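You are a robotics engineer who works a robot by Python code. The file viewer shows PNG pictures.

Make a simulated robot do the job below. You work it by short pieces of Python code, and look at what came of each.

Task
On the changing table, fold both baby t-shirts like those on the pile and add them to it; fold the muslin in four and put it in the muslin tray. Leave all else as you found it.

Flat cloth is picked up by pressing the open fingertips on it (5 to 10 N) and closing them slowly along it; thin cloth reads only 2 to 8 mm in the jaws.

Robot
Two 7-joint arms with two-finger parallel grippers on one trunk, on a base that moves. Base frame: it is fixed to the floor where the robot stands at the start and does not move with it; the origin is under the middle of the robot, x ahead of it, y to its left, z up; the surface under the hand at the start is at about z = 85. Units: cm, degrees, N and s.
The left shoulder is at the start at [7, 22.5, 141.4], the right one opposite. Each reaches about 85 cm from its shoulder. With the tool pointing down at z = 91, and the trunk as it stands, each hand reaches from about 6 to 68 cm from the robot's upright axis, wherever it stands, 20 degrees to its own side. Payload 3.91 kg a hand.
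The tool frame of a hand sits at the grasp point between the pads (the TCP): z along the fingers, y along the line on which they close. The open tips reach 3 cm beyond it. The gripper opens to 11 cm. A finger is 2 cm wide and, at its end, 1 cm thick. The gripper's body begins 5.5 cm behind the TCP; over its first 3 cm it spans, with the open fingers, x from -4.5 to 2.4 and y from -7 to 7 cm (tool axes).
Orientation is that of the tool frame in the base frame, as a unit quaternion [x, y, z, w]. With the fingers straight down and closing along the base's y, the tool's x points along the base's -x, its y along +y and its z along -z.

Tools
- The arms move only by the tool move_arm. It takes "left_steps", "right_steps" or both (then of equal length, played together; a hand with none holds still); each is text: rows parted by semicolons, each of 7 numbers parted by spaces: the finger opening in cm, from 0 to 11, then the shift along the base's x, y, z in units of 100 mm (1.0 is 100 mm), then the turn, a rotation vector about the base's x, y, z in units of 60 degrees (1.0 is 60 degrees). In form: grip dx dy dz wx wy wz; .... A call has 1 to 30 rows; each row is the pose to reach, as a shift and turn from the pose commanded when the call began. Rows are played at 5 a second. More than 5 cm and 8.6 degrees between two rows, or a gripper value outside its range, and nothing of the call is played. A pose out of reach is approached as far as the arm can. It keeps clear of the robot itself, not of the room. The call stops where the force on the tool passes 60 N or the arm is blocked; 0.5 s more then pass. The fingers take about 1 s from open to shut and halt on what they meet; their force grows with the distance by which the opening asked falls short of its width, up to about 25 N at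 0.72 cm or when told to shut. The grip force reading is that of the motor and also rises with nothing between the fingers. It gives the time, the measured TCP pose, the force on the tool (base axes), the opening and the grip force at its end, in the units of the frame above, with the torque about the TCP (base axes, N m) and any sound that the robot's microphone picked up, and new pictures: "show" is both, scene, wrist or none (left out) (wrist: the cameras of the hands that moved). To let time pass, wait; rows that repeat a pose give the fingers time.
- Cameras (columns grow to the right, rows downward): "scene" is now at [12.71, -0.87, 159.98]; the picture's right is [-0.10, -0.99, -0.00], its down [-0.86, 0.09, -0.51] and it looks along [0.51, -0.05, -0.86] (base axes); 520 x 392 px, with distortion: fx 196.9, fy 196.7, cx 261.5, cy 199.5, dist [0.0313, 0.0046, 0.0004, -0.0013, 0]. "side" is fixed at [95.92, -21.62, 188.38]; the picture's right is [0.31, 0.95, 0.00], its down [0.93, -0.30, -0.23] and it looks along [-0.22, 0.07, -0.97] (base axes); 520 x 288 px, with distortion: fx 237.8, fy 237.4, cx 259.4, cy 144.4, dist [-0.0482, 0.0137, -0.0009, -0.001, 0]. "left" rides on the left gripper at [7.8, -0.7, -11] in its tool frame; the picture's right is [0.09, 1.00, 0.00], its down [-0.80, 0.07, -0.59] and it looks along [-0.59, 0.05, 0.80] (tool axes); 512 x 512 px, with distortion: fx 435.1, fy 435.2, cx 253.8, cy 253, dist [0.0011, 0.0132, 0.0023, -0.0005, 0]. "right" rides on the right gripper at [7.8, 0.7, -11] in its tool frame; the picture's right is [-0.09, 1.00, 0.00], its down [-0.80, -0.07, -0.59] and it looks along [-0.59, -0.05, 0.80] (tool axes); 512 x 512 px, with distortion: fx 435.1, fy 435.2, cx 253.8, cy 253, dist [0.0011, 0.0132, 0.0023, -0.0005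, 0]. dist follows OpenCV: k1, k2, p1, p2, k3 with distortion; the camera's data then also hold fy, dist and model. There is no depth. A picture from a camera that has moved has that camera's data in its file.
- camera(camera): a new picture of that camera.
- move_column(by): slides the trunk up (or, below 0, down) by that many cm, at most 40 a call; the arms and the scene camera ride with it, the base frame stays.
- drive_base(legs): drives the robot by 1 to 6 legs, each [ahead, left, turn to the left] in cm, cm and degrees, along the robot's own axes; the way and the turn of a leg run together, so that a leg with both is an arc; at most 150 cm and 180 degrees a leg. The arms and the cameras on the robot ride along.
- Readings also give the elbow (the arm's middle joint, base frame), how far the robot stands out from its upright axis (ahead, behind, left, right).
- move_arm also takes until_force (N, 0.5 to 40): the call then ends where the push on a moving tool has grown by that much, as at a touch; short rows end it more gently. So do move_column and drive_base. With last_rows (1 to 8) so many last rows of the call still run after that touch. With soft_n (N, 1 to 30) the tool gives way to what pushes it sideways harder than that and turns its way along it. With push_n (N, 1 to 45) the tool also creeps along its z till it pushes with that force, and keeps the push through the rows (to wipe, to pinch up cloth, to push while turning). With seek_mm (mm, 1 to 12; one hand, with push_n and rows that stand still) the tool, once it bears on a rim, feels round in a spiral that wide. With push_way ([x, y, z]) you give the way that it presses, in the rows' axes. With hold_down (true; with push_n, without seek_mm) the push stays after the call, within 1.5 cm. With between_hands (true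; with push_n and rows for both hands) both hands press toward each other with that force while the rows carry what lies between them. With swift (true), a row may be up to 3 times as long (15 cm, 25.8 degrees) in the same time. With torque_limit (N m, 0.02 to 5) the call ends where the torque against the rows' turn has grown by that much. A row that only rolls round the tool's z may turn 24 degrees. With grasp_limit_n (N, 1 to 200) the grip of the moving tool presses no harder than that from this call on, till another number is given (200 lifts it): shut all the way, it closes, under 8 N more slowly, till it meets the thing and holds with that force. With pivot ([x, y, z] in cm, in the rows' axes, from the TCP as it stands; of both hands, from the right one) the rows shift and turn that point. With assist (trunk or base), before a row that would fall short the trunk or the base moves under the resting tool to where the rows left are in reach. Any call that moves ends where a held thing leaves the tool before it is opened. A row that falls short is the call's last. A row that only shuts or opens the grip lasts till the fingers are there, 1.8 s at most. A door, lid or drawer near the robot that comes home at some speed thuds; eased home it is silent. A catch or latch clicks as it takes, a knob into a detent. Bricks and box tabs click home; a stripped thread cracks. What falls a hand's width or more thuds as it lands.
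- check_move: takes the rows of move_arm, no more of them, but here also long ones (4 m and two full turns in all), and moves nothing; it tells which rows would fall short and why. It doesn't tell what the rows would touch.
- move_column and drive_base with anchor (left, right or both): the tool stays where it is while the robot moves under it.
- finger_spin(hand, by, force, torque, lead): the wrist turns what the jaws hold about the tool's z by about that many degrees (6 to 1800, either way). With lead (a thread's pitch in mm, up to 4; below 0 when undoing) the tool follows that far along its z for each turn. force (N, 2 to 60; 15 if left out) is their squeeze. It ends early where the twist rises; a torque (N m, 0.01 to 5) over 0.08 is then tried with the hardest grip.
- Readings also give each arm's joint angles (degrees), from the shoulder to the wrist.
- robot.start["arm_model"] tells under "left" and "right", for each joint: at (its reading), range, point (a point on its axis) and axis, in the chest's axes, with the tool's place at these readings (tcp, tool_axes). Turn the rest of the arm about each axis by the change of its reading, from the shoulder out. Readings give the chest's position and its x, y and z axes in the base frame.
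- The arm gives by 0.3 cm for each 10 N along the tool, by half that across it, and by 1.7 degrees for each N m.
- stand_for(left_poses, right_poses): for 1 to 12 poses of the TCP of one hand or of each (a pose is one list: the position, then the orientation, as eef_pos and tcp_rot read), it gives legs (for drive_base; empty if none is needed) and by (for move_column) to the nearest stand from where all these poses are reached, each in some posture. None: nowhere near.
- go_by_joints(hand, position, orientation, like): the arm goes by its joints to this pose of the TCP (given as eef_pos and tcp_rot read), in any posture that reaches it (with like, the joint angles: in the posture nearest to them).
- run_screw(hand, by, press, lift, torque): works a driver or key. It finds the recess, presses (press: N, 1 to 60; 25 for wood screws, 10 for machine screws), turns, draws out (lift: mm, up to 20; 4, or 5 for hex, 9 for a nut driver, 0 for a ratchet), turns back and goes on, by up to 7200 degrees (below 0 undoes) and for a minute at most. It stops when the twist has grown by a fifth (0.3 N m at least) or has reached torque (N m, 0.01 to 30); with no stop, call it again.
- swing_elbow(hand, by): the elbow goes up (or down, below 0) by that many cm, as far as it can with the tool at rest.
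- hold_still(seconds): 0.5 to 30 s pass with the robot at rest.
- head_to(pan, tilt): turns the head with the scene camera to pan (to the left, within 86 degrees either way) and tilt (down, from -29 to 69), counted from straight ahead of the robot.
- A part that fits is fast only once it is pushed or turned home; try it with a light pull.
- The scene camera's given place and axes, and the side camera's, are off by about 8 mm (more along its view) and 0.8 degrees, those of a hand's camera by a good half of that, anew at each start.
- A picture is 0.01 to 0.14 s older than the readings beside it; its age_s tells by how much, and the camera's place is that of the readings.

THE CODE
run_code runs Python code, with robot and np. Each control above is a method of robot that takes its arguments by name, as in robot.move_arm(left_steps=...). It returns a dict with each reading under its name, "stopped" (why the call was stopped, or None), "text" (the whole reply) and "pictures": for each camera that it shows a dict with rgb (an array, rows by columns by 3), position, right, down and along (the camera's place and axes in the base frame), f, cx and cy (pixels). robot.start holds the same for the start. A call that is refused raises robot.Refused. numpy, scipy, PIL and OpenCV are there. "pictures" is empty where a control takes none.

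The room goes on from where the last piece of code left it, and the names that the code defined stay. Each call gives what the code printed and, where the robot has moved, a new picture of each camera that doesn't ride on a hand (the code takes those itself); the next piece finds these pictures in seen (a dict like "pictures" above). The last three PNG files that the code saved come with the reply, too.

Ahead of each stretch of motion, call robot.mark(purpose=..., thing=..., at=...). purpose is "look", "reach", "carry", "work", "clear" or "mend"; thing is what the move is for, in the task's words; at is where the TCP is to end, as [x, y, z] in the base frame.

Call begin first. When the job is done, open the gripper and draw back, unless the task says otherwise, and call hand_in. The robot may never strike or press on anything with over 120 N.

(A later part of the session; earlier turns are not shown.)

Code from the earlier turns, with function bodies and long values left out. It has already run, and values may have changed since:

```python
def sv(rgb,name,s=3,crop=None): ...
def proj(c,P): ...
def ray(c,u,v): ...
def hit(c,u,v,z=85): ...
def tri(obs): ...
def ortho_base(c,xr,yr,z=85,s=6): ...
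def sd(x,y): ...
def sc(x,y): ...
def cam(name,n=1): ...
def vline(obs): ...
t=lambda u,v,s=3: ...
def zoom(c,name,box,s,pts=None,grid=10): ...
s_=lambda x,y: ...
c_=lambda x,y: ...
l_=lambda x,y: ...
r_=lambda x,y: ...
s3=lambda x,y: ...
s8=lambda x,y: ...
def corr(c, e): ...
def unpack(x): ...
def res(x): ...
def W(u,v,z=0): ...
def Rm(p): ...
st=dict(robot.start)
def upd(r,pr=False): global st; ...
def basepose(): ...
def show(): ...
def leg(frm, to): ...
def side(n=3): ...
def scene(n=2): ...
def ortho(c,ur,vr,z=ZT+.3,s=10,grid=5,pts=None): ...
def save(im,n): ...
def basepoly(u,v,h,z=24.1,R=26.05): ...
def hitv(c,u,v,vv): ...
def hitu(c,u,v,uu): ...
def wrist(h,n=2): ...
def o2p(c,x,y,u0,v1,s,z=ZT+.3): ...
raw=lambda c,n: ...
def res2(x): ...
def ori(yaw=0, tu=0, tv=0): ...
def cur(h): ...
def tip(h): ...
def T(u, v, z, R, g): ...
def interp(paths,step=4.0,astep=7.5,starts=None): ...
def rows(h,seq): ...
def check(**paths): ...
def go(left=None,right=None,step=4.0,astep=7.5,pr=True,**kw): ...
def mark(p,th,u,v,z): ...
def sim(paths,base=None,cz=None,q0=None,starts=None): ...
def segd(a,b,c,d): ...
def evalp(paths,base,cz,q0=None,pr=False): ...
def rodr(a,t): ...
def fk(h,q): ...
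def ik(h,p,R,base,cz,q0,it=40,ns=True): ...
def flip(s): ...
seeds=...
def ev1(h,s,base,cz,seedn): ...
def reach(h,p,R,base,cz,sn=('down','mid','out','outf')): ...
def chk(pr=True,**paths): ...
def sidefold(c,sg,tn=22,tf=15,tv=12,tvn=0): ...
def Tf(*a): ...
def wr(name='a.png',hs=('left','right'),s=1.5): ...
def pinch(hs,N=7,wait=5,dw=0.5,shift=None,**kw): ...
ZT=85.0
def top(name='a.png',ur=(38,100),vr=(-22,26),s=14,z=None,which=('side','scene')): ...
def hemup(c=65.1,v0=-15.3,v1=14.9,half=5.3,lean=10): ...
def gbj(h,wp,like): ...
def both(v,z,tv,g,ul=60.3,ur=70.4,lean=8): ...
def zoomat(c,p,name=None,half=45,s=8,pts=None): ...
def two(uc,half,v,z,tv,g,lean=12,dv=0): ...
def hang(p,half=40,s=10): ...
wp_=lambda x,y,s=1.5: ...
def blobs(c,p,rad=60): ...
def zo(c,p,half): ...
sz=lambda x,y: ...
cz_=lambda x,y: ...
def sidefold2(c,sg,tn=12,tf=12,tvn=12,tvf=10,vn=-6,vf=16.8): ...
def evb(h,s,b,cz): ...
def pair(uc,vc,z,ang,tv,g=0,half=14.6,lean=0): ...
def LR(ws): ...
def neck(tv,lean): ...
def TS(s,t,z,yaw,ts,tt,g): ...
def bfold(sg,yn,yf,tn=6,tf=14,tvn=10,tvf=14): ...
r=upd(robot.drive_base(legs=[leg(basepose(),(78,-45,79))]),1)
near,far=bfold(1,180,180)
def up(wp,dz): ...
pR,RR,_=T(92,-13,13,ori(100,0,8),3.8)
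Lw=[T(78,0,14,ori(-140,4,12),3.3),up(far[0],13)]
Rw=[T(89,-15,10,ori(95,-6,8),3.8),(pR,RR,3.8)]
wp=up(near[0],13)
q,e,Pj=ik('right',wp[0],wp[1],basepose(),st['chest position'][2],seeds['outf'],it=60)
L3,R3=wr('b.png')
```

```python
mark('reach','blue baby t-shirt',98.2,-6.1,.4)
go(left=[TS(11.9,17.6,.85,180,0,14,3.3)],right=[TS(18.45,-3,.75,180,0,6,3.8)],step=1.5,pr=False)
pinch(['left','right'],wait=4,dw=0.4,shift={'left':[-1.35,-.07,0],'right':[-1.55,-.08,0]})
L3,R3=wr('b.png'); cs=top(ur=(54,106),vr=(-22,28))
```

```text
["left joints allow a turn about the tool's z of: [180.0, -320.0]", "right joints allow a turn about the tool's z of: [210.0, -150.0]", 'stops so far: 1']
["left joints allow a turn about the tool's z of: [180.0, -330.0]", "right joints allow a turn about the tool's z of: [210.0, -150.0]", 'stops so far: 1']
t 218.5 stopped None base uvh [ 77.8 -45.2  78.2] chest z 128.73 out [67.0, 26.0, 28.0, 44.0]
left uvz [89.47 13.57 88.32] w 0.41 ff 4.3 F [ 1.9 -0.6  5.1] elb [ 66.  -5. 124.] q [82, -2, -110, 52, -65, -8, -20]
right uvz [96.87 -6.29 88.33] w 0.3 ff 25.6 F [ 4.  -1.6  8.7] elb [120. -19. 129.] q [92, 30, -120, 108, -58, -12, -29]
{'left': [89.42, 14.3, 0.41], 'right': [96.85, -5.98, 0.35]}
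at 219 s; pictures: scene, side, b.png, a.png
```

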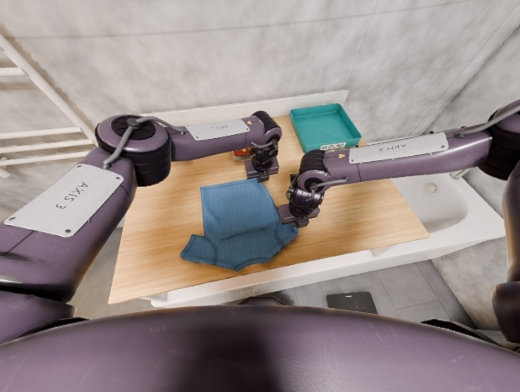

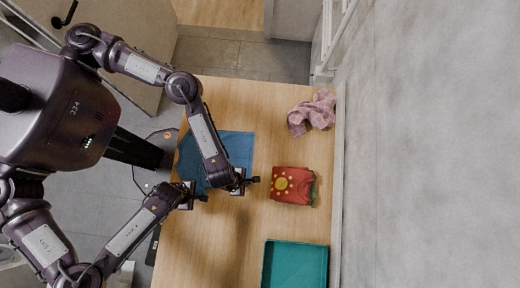

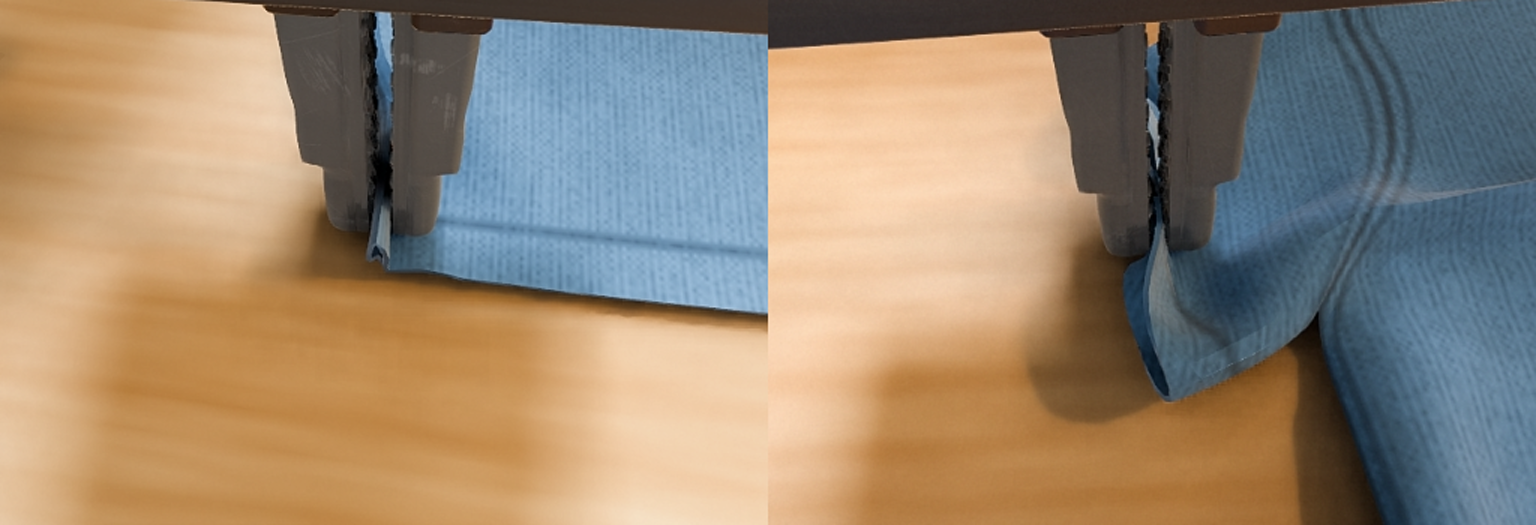

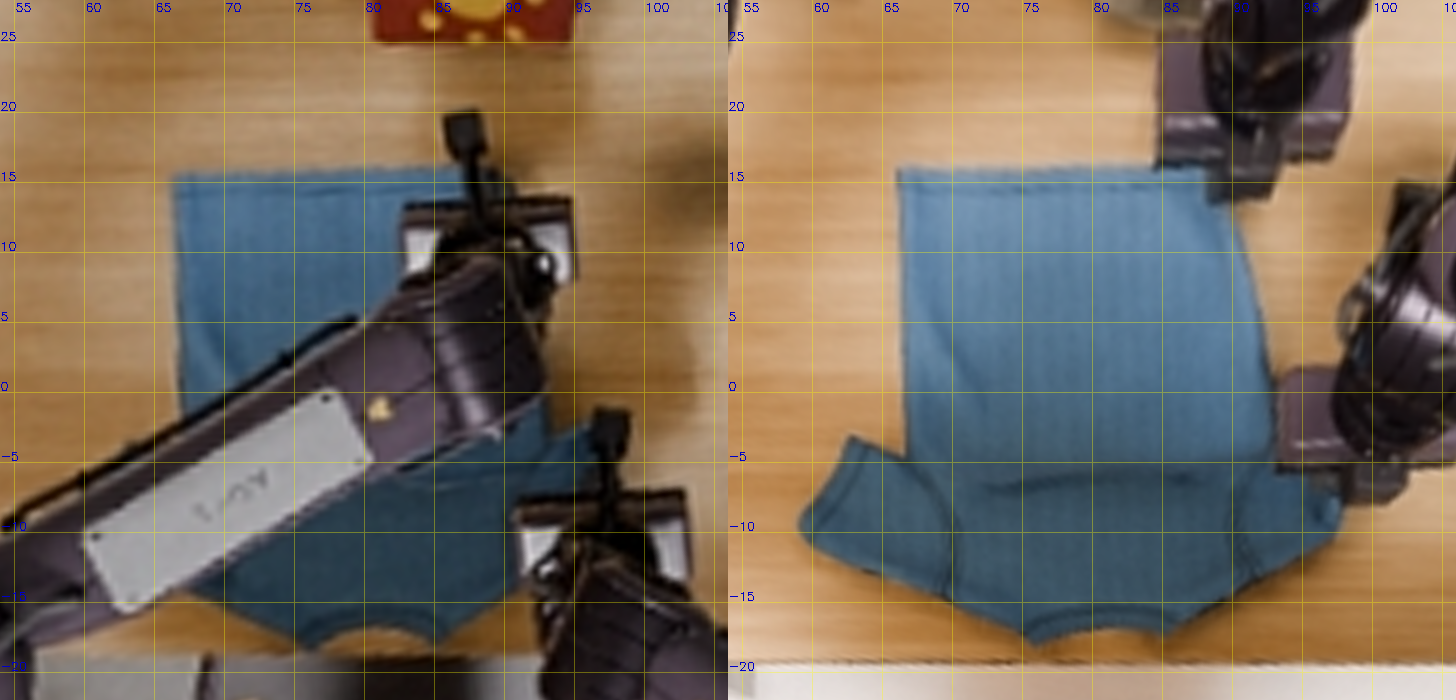

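```python
SH=dict(o=np.array([79.95,-3.8]),a=1.6)
def foldpath(sg,sn,tn_,sf,tf_,dn,df,zn=2.0,tvn=10,tvf=14,tn=6,tf=16):
    en=(sn+dn)/2; ef=(sf+df)/2; rn=(sn-dn)/2; rf=(sf-df)/2
    near=[TS(sg*(en+rn*.72),tn_,rn*.66,180,sg*tn*.2,tvn,0),TS(sg*en,tn_,rn*1.0,180,sg*tn*.5,tvn,0),TS(sg*(en-rn*.66),tn_,rn*.72,180,sg*tn*.8,tvn,0),TS(sg*dn,tn_,zn,180,sg*tn,tvn,0)]
    far=[TS(sg*(ef+rf*.8),tf_,2.1,180,sg*tf*.2,tvf,0),TS(sg*ef,tf_,3.2,180,sg*tf*.5,tvf,0),TS(sg*(ef-rf*.62),tf_,2.6,180,sg*tf*.8,tvf,0),TS(sg*df,tf_,1.65,180,sg*tf,tvf,0)]
    return near,far
near,far=foldpath(1,16.8,-2.65,9.9,18.0,-0.1,5.1)
t_=chk(left=far,right=near)
if t_.startswith('every'):
    mark('work','blue baby t-shirt',80,-6.5,2)
    go(left=far,right=near,step=2.2)
    L3,R3=wr('b.png'); cs=top(ur=(54,106),vr=(-22,28))
```

```text
every row is in reach
["left joints allow a turn about the tool's z of: [170.0, -300.0]", "right joints allow a turn about the tool's z of: [180.0, -130.0]", 'stops so far: 1']
t 222.2 stopped None base uvh [ 77.8 -45.2  78.2] chest z 128.43 out [65.0, 26.0, 41.0, 28.0]
left uvz [83.61 13.64 89.09] w 0.39 ff 3.1 F [-0.1 -0.6  0.5] elb [ 52.  -4. 124.] q [82, 25, -106, 78, -49, -10, -25]
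right uvz [79.55 -7.03 89.72] w 0.3 ff 24.8 F [ 0.1 -1.5  2.2] elb [102. -13. 129.] q [92, -6, -116, 96, -69, -11, -1]
rows 13 {'left': [84.42, 14.37, 1.29], 'right': [79.85, -6.49, 1.79]} err {'left': 0.38, 'right': 0.24}
at 222 s; pictures: scene, side, b.png, a.png
```

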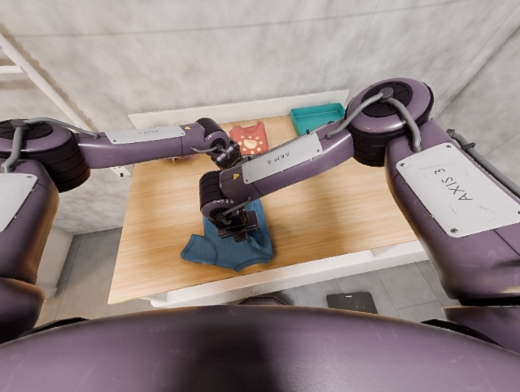

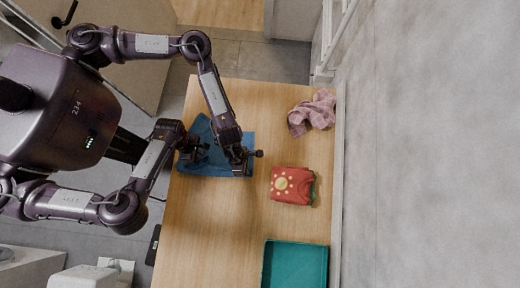

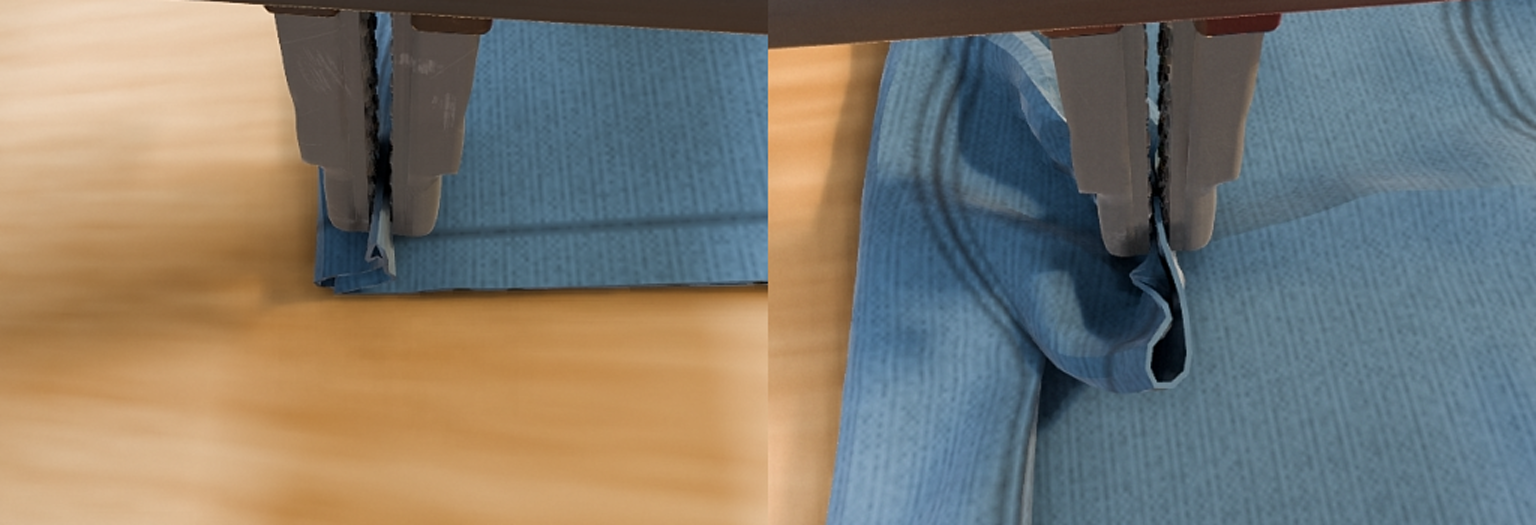

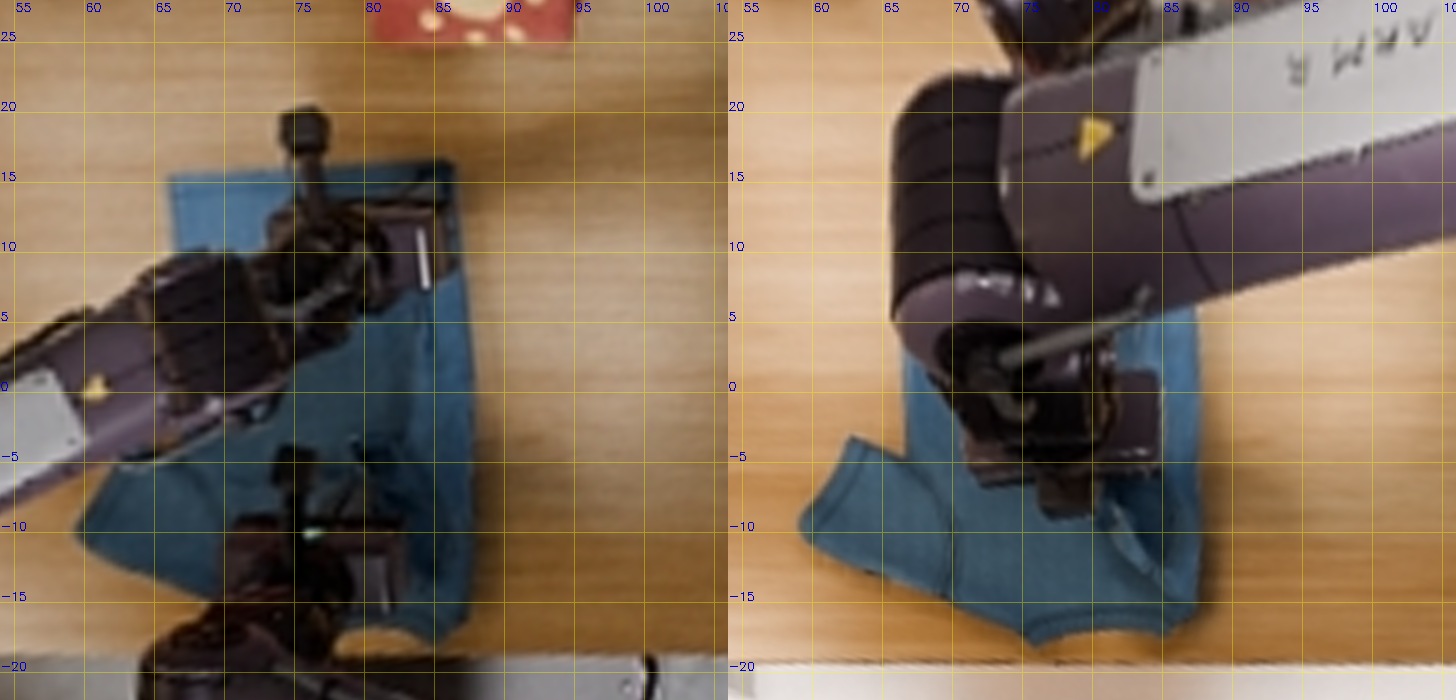

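```python
def sweep(sg,tn_,tf_,dn,df,zs=1.55,tvn=10,tvf=14):
    near=[TS(sg*dn,tn_,zs+.5,180,sg*4,tvn,1.5),TS(sg*(dn+.7),tn_-.3,zs+.9,180,-sg*6,tvn,3.6),TS(sg*(dn+.6),tn_-.8,zs+.3,180,-sg*13,tvn,3.6),TS(sg*(dn-7),tn_-2,zs+.45,180,-sg*22,tvn,3.6),TS(sg*(dn-7.5),tn_-2,6,180,-sg*22,tvn,3.6)]
    far=[TS(sg*df,tf_,1.7,180,sg*14,tvf,1.5),TS(sg*(df+.2),tf_,2.2,180,sg*4,tvf,3.4),TS(sg*(df-.3),tf_,1.75,180,-sg*3,tvf,3.4),TS(sg*(df-5),tf_,1.65,180,-sg*7,tvf,3.4),TS(sg*(df-6),tf_,5,180,-sg*5,tvf,3.4)]
    return near,far
near,far=sweep(1,-2.65,18.0,-0.1,5.1,zs=1.35)
t_=chk(left=far,right=near)
if t_.startswith('every'):
    mark('clear','blue baby t-shirt',72.5,-8.5,6)
    go(left=far,right=near,step=1.6)
    L3,R3=wr('b.png'); cs=top(ur=(54,106),vr=(-22,28))
```

```text
every row is in reach
["left joints allow a turn about the tool's z of: [170.0, -200.0]", "right joints allow a turn about the tool's z of: [200.0, -190.0]", 'stops so far: 1']
t 225.2 stopped None base uvh [ 77.8 -45.2  78.2] chest z 128.46 out [64.0, 26.0, 37.0, 32.0]
left uvz [78.8  13.4  92.91] w 3.4 ff 0.1 F [ 0.4 -0.   2.3] elb [ 56.  -4. 128.] q [89, 18, -108, 76, -72, -12, -18]
right uvz [73.6  -9.18 93.78] w 3.59 ff 0.1 F [ 1.1 -0.8 -0.7] elb [111. -14. 128.] q [90, 10, -110, 110, -48, -14, -9]
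rows 12 {'left': [78.52, 14.13, 5.01], 'right': [72.49, -8.72, 6.03]} err {'left': 0.06, 'right': 0.06}
at 225 s; pictures: scene, side, b.png, a.png
```

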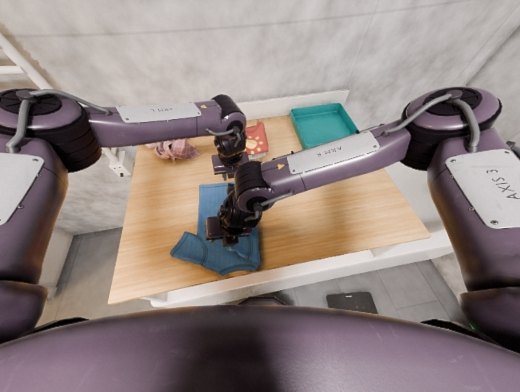

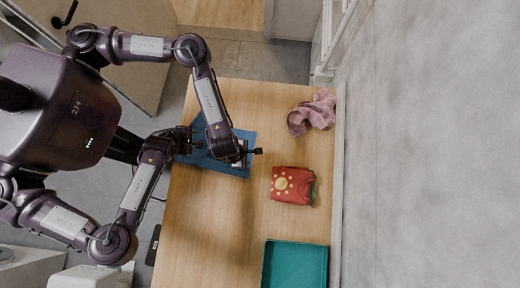

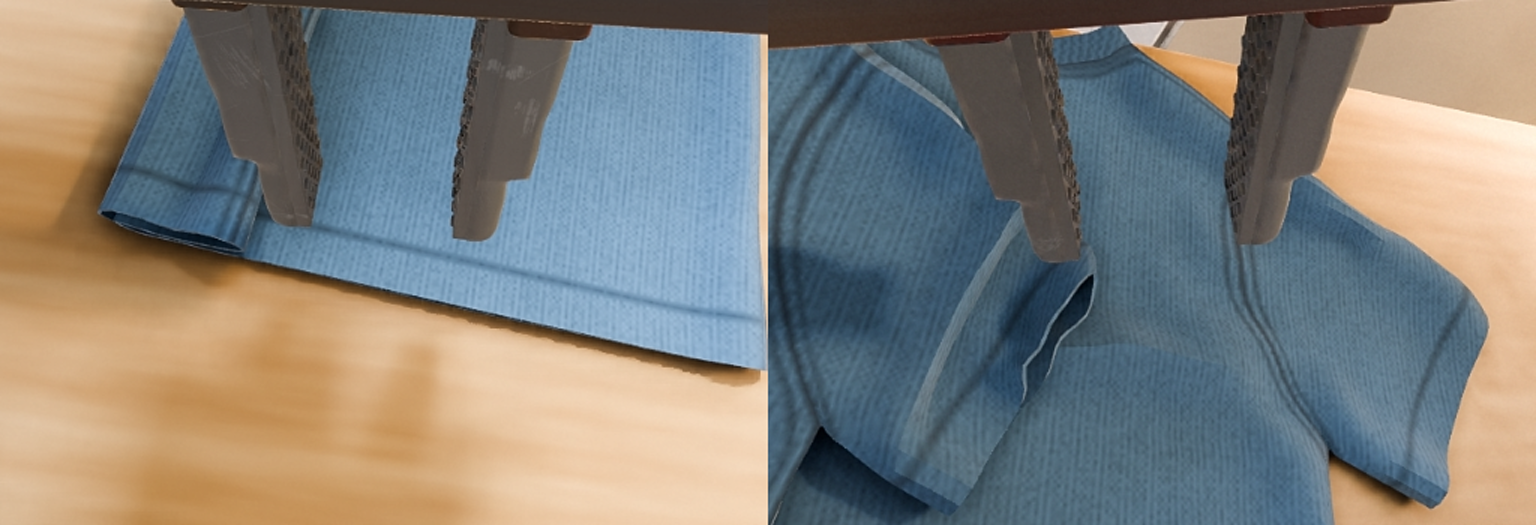

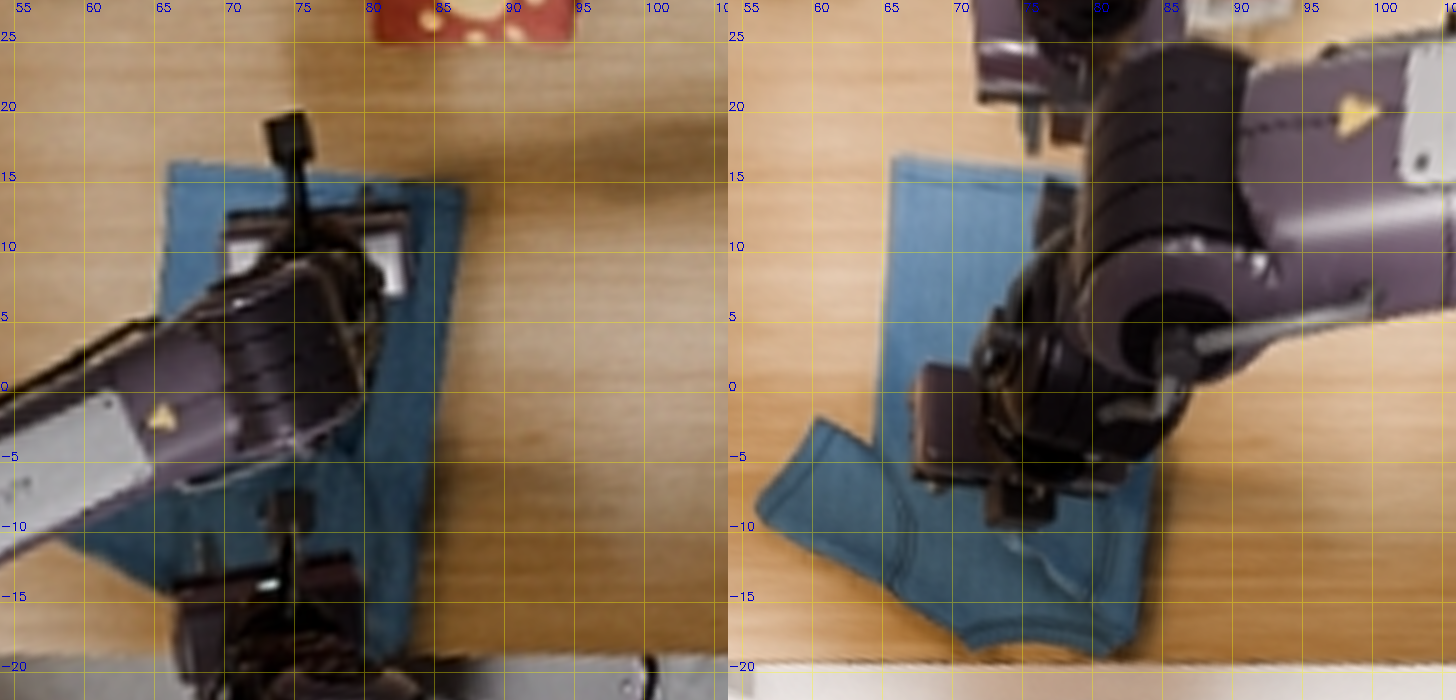

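```python
SH=dict(o=np.array([77.4,-4.1]),a=-5.3)
def two_s(half,t,z,tt,g,lean=10,s0=0): return TS(s0-half,t,z,-90,lean,tt,g),TS(s0+half,t,z,90,-lean,tt,g)
hov=[two_s(5,17.5,4,0,3.6),two_s(5,17.5,.5,0,3.6),two_s(5,3,13,5,0),two_s(5,-10,3,15,0),two_s(5,-15,3,-5,3)]
carry=[two_s(4.7,2,4,0,4),two(84,4.7,18,21,22,0),two(88.2,4.7,33,24,36,0),two(88.2,4.7,39,21,44,0),two(88.2,4.7,29,8,33,0),two(88.2,4.7,24,8,20,0)]
nb,fb=bfold(-1,180,180)
for bu in (80,83,86):
    for hd in (90,94,98,102,106):
        b=(bu,-44.8,hd); cz=126
        print(b,ev1('left',nb,b,cz,['outf'])[0],ev1('right',fb,b,cz,['outf'])[0],'|',[ev1(h,s,b,cz,['o90'])[0] for h,s in LR(hov).items()],[ev1(h,s,b,cz,['o90'])[0] for h,s in LR(carry).items()])
```

```text
(80, -44.8, 90) 20 -1 | [23, 23] [-1, 24]
(80, -44.8, 94) 17 2 | [19, 22] [-1, 24]
(80, -44.8, 98) 13 4 | [10, 22] [-1, 23]
(80, -44.8, 102) 10 11 | [3, 21] [-1, 23]
(80, -44.8, 106) 7 18 | [-1, 19] [-1, 21]
(83, -44.8, 90) 19 -1 | [22, 21] [3, 24]
(83, -44.8, 94) 21 -1 | [23, 22] [-1, 24]
(83, -44.8, 98) 18 2 | [15, 22] [-1, 24]
(83, -44.8, 102) 15 4 | [6, 21] [-1, 23]
(83, -44.8, 106) 12 12 | [-1, 20] [-1, 22]
(86, -44.8, 90) 18 -1 | [22, 16] [11, 20]
(86, -44.8, 94) 20 -1 | [23, 18] [-1, 24]
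(86, -44.8, 98) 22 -1 | [19, 20] [-1, 24]
(86, -44.8, 102) 20 2 | [10, 21] [-1, 23]
(86, -44.8, 106) 16 4 | [3, 21] [-1, 23]
at 225 s; pictures: none, as the robot has not moved
```

```python
mark('reach','blue baby t-shirt',59,-5.5,3.5)
r=upd(robot.drive_base(legs=[leg(basepose(),(82,-45,105))]),1); print(r['text'].splitlines()[-2:])
cs=top(ur=(50,102),vr=(-22,28))
nb,fb=bfold(-1,180,180)
Lw=[T(52,2,7,ori(180,0,10),3.8),nb[0]]; Rw=[T(72,3,7,ori(180,-10,12),3.3),fb[0]]
t_=chk(left=Lw+nb[1:],right=Rw+fb[1:])
```

```text
t 227.0 stopped None base uvh [ 82.1 -45.  104.7] chest z 128.46 out [64.0, 26.0, 37.0, 32.0]
left uvz [56.97  7.94 92.9 ] w 3.4 ff 0.0 F [-0.4 -0.6  1.2] elb [ 44. -18. 128.] q [89, 17, -108, 76, -72, -11, -18]
right uvz [ 62.27 -14.59  93.75] w 3.59 ff 0.0 F [ 0.9 -0.8  1.2] elb [ 98.  -3. 128.] q [90, 10, -110, 110, -48, -14, -9]
['head pan, tilt: [0.0, 58.0]', 'stops so far: 1']
every row is in reach
at 227 s; pictures: scene, side, a.png
```

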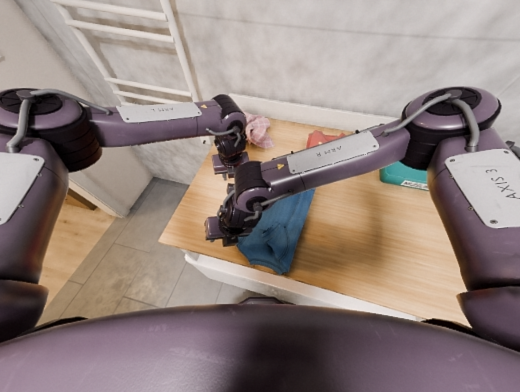

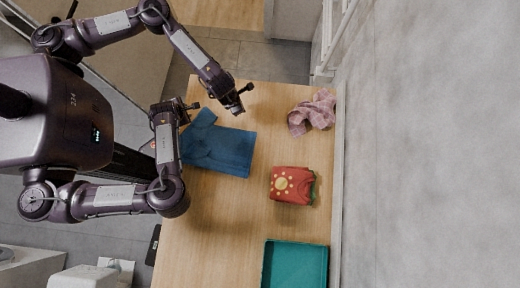

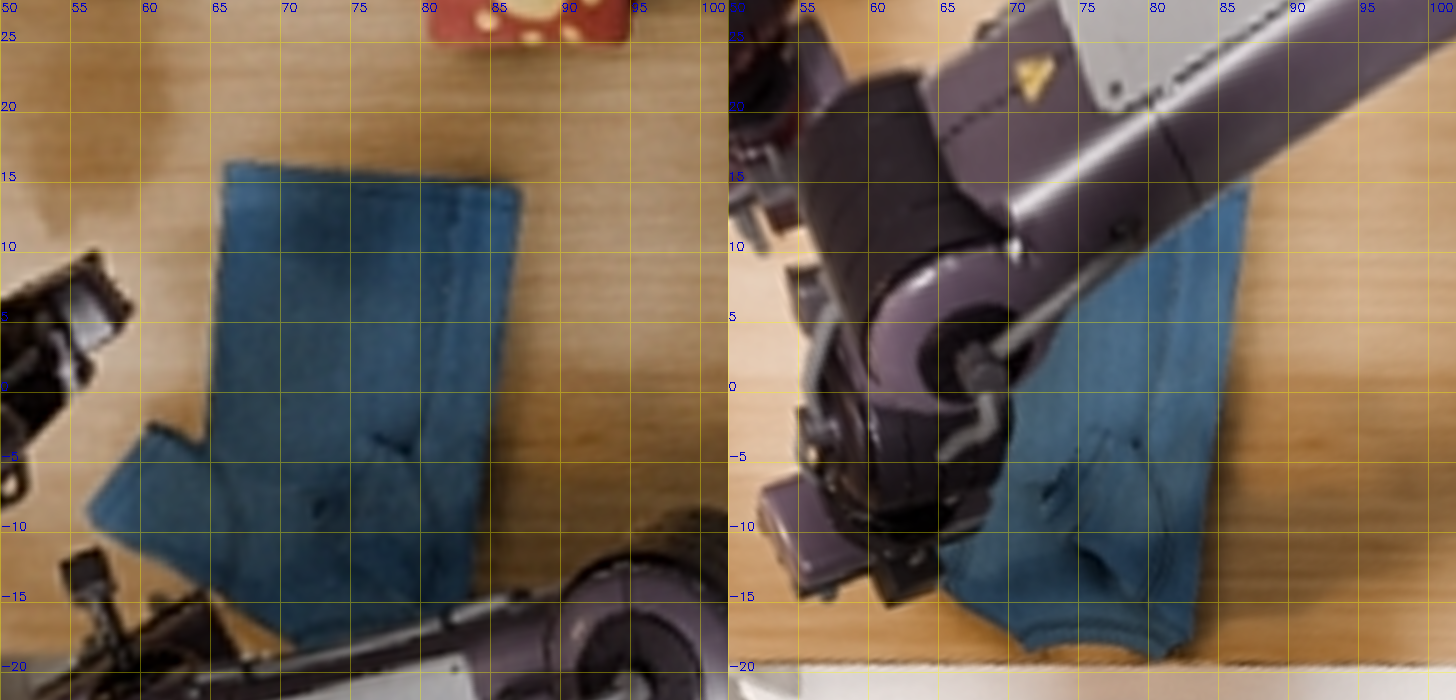

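```python
Lw=[T(49,3,6.5,ori(188,3,12),3.8),T(52,-3,6,ori(180,0,9),3.8),nb[0]]; Rw=[T(73,-6,7,ori(190,-14,12),3.3),T(73,6,6.5,ori(180,-6,13),3.3),fb[0]]
t_=chk(left=Lw,right=Rw)
if t_.startswith('every'):
    go(left=Lw,right=Rw,step=3.5)
    L3,R3=wr('b.png')
    save(np.hstack([ortho(L3,(52,70),(-14,2),z=ZT+.5,s=35,grid=2),ortho(R3,(60,78),(6,22),z=ZT+.5,s=35,grid=2)]),'c.png')
    print(tip('left'),tip('right'))
```

```text
every row is in reach
["left joints allow a turn about the tool's z of: [140.0, -220.0]", "right joints allow a turn about the tool's z of: [340.0, -180.0]", 'stops so far: 1']
t 230.5 stopped None base uvh [ 82.1 -45.  104.7] chest z 128.45 out [67.0, 26.0, 46.0, 29.0]
left uvz [59.01 -5.65 91.5 ] w 3.8 ff 0.0 F [ 1.8 -1.   2.2] elb [ 36. -24. 128.] q [90, 36, -111, 108, -66, -11, -40]
right uvz [67.4  13.67 91.4 ] w 3.29 ff 0.1 F [ 2.  -1.8  2.2] elb [ 91.  -4. 128.] q [90, -2, -117, 56, -65, 1, -8]
rows 12 {'left': [59.06, -5.33, 3.52], 'right': [67.46, 14.39, 3.49]} err {'left': 0.1, 'right': 0.05}
[59.0561631  -5.32886456 88.51756652] [67.46456075 14.39404525 88.49048271]
at 231 s; pictures: scene, side, b.png, c.png
```

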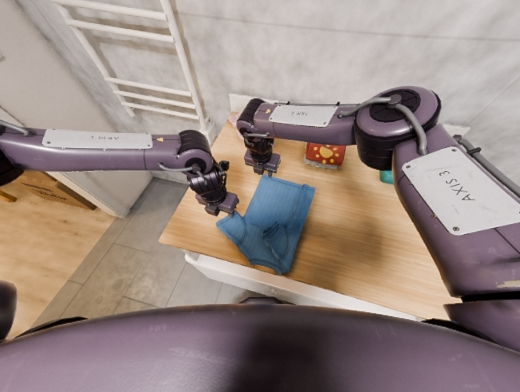

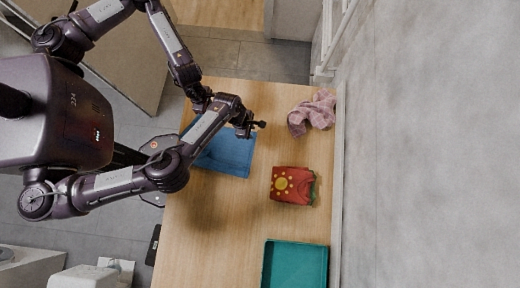

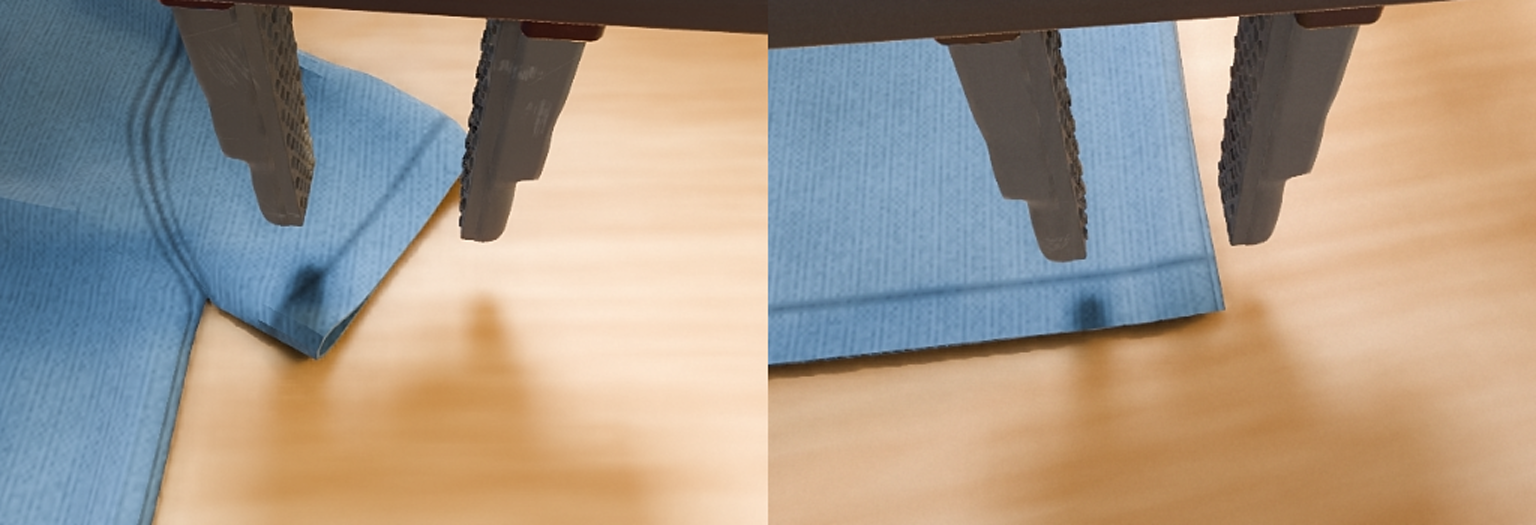

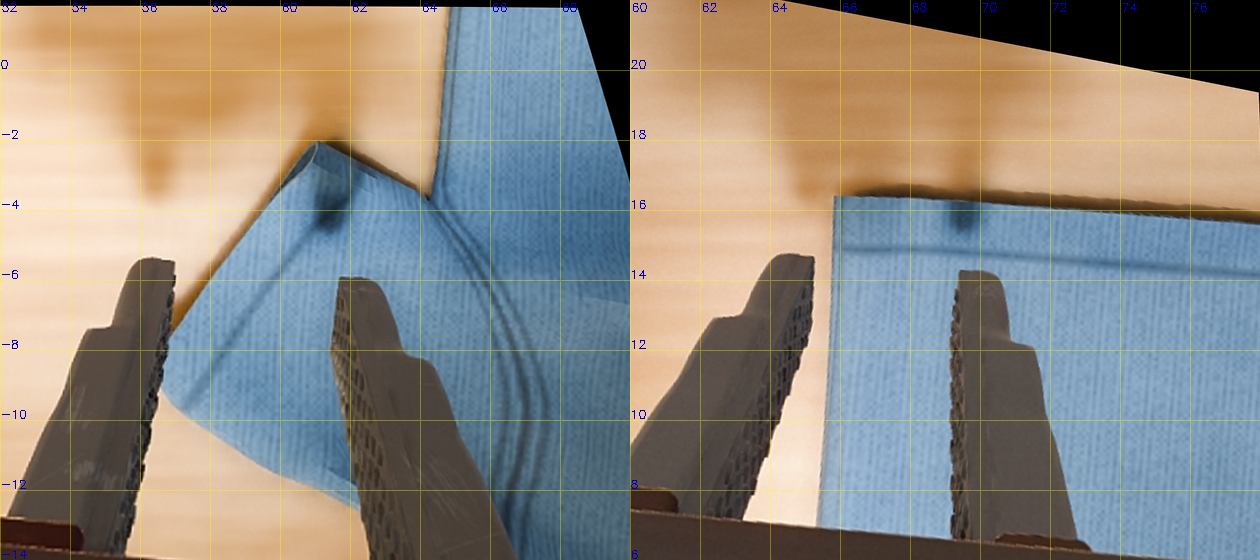

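```python
mark('reach','blue baby t-shirt',58.8,-6.7,.4)
go(left=[TS(-18.25,-4.3,.75,180,0,6,3.8)],right=[TS(-11.75,17.6,.85,180,0,14,3.3)],step=1.5,pr=False)
pinch(['left','right'],wait=4,dw=0.4,shift={'left':[1.55,-.14,0],'right':[1.35,-.12,0]})
L3,R3=wr('b.png'); cs=top(ur=(50,102),vr=(-22,28))
def toS(p):
    a=np.radians(SH['a']); d=np.array(p[:2])-SH['o']; return round(d@[np.cos(a),np.sin(a)],2),round(d@[-np.sin(a),np.cos(a)],2)
print(toS(tip('left')),toS(tip('right')))
```

```text
["left joints allow a turn about the tool's z of: [140.0, -220.0]", "right joints allow a turn about the tool's z of: [330.0, -180.0]", 'stops so far: 1']
["left joints allow a turn about the tool's z of: [150.0, -220.0]", "right joints allow a turn about the tool's z of: [330.0, -180.0]", 'stops so far: 1']
t 235.7 stopped None base uvh [ 82.1 -45.  104.7] chest z 128.46 out [67.0, 26.0, 45.0, 29.0]
left uvz [60.36 -7.12 88.26] w 0.39 ff 17.6 F [-2.1 -2.9  9.4] elb [ 37. -23. 126.] q [86, 34, -112, 107, -63, -15, -39]
right uvz [68.63 13.83 88.38] w 0.48 ff 3.8 F [-0.7  0.4  5.7] elb [ 92.  -4. 126.] q [87, -2, -119, 54, -62, 0, -9]
{'left': [60.39, -6.81, 0.28], 'right': [68.7, 14.56, 0.47]}
(np.float64(-16.69), np.float64(-4.27)) (np.float64(-10.38), np.float64(17.78))
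at 236 s; pictures: scene, side, b.png, a.png
```

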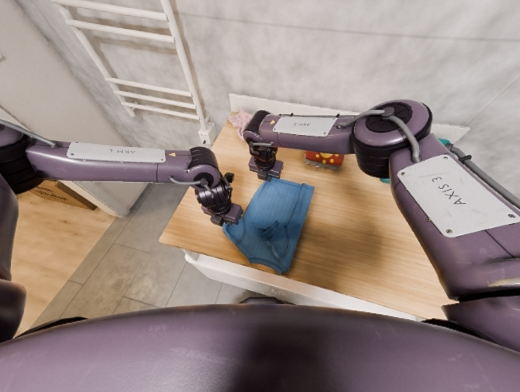

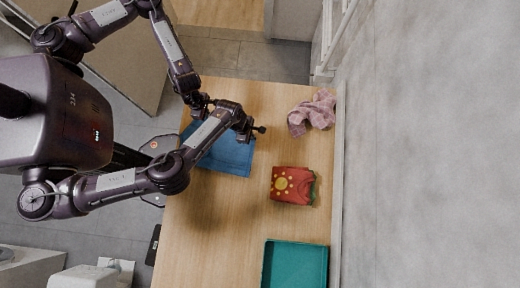

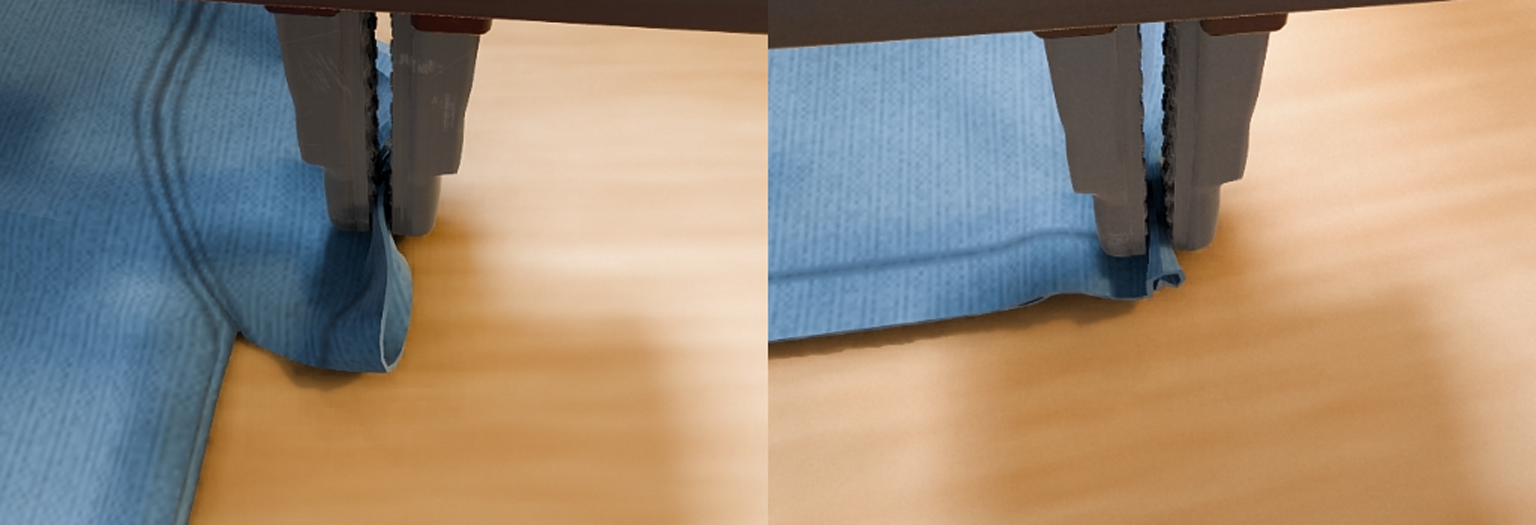

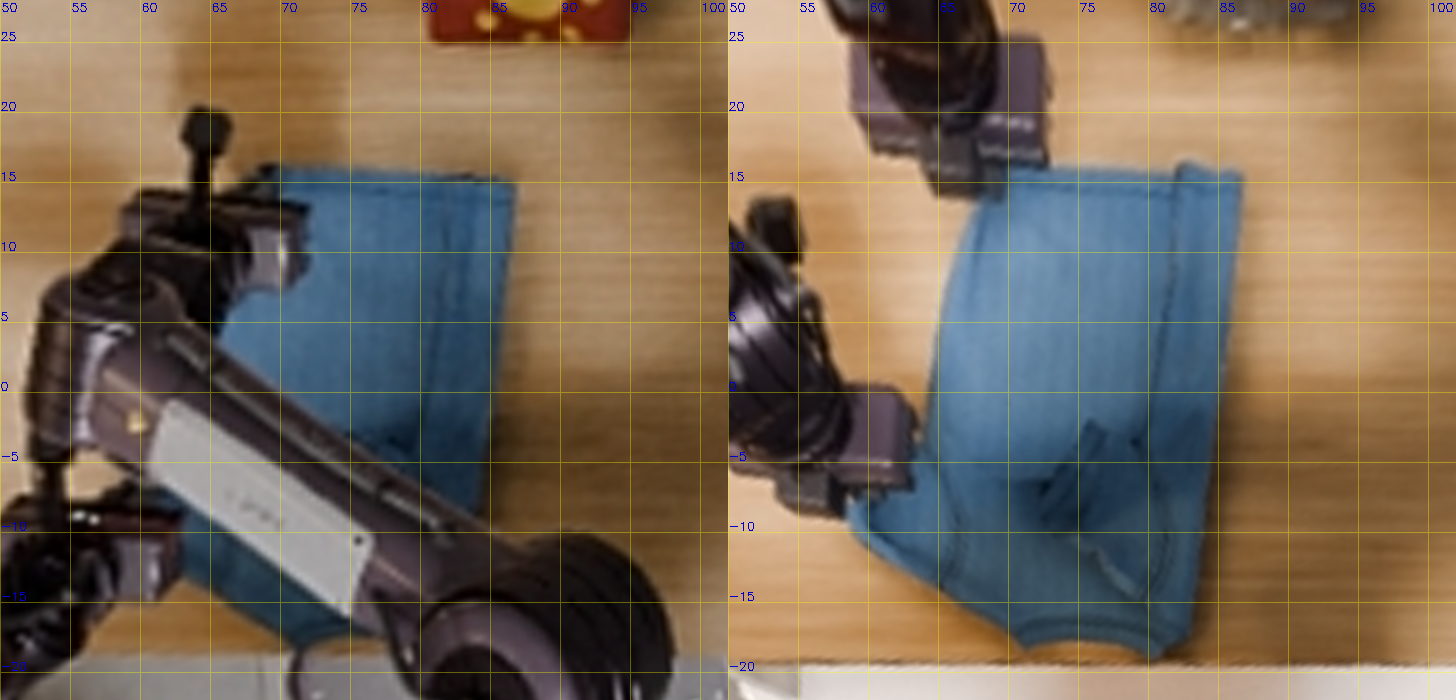

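```python
near,far=foldpath(-1,16.7,-4.27,10.3,17.8,-0.6,4.3,zn=2.6)
t_=chk(left=near,right=far)
if t_.startswith('every'):
    mark('work','blue baby t-shirt',77.6,-8.4,2.6)
    go(left=near,right=far,step=2.2)
    L3,R3=wr('b.png'); cs=top(ur=(50,102),vr=(-22,28))
```

```text
every row is in reach
["left joints allow a turn about the tool's z of: [140.0, -180.0]", "right joints allow a turn about the tool's z of: [310.0, -180.0]", 'stops so far: 1']
t 239.5 stopped None base uvh [ 82.1 -45.  104.7] chest z 128.27 out [63.0, 26.0, 28.0, 42.0]
left uvz [77.95 -9.06 90.34] w 0.39 ff 16.7 F [-0.3 -0.3  2.8] elb [ 55. -14. 129.] q [93, -4, -116, 102, -70, -12, -4]
right uvz [75.5  13.18 89.31] w 0.3 ff 25.0 F [ 2.5 -1.2  1.8] elb [106.  -3. 127.] q [89, 26, -116, 84, -45, -9, -12]
rows 13 {'left': [77.67, -8.52, 2.4], 'right': [74.76, 13.96, 1.51]} err {'left': 0.24, 'right': 0.15}
at 240 s; pictures: scene, side, b.png, a.png
```

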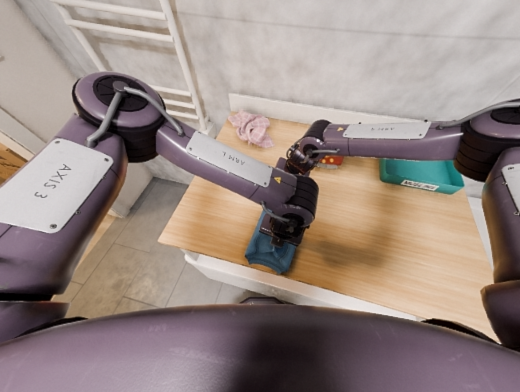

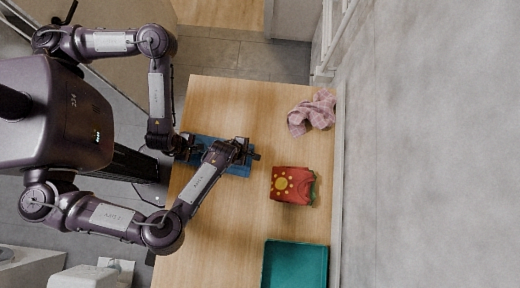

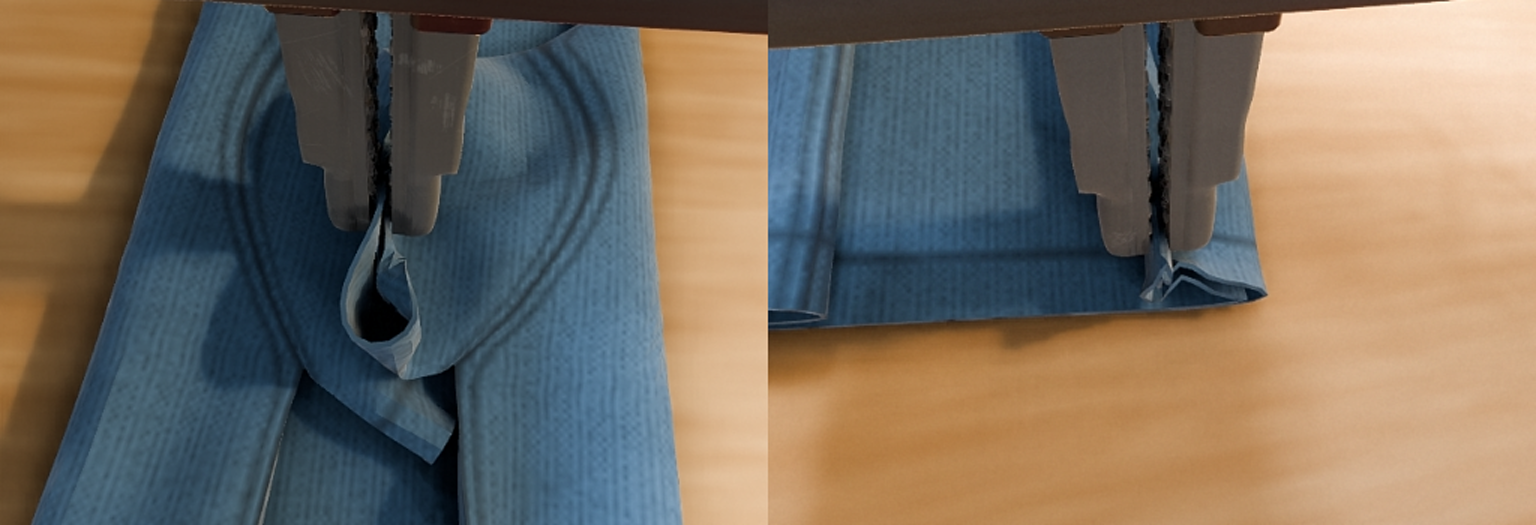

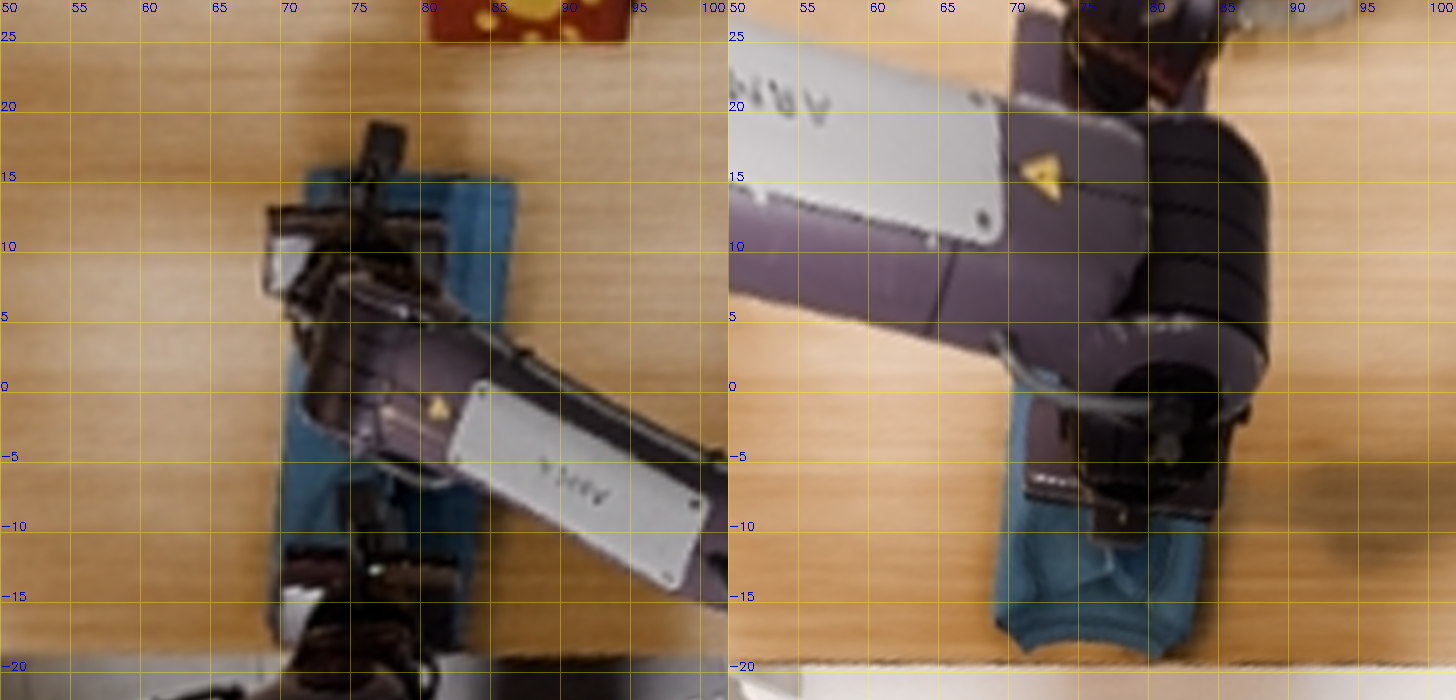

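```python
near,far=sweep(-1,-4.27,17.8,-0.6,4.3,zs=2.7)
near[0]=TS(0.6,-4.27,2.6,180,-4,10,1.5); near[3]=TS(6.8,-4.8,3.15,180,22,10,3.6); near[4]=TS(6.5,-5,6.5,180,22,10,3.6)
far[3]=TS(0.2,17.8,1.7,180,10,14,3.4); far[4]=TS(0.8,17.8,5,180,6,14,3.4)
t_=chk(left=near,right=far)
if t_.startswith('every'):
    mark('clear','blue baby t-shirt',83.4,-9.7,6.5)
    go(left=near,right=far,step=1.6)
    L3,R3=wr('b.png'); cs=top(ur=(50,102),vr=(-22,28))
```

```text
every row is in reach
["left joints allow a turn about the tool's z of: [180.0, -210.0]", "right joints allow a turn about the tool's z of: [190.0, -180.0]", 'stops so far: 1']
t 242.8 stopped None base uvh [ 82.1 -45.  104.7] chest z 128.38 out [64.0, 26.0, 35.0, 37.0]
left uvz [ 82.19 -10.05  94.28] w 3.61 ff 0.0 F [-0.8 -1.6 -1.4] elb [ 45. -17. 128.] q [91, 15, -111, 114, -47, -12, -17]
right uvz [79.47 12.87 92.78] w 3.4 ff 0.1 F [ 1.  -0.8  2. ] elb [101.  -2. 130.] q [96, 16, -118, 78, -69, -4, -7]
rows 11 {'left': [83.35, -9.65, 6.54], 'right': [79.84, 13.55, 4.88]} err {'left': 0.08, 'right': 0.12}
at 243 s; pictures: scene, side, b.png, a.png
```

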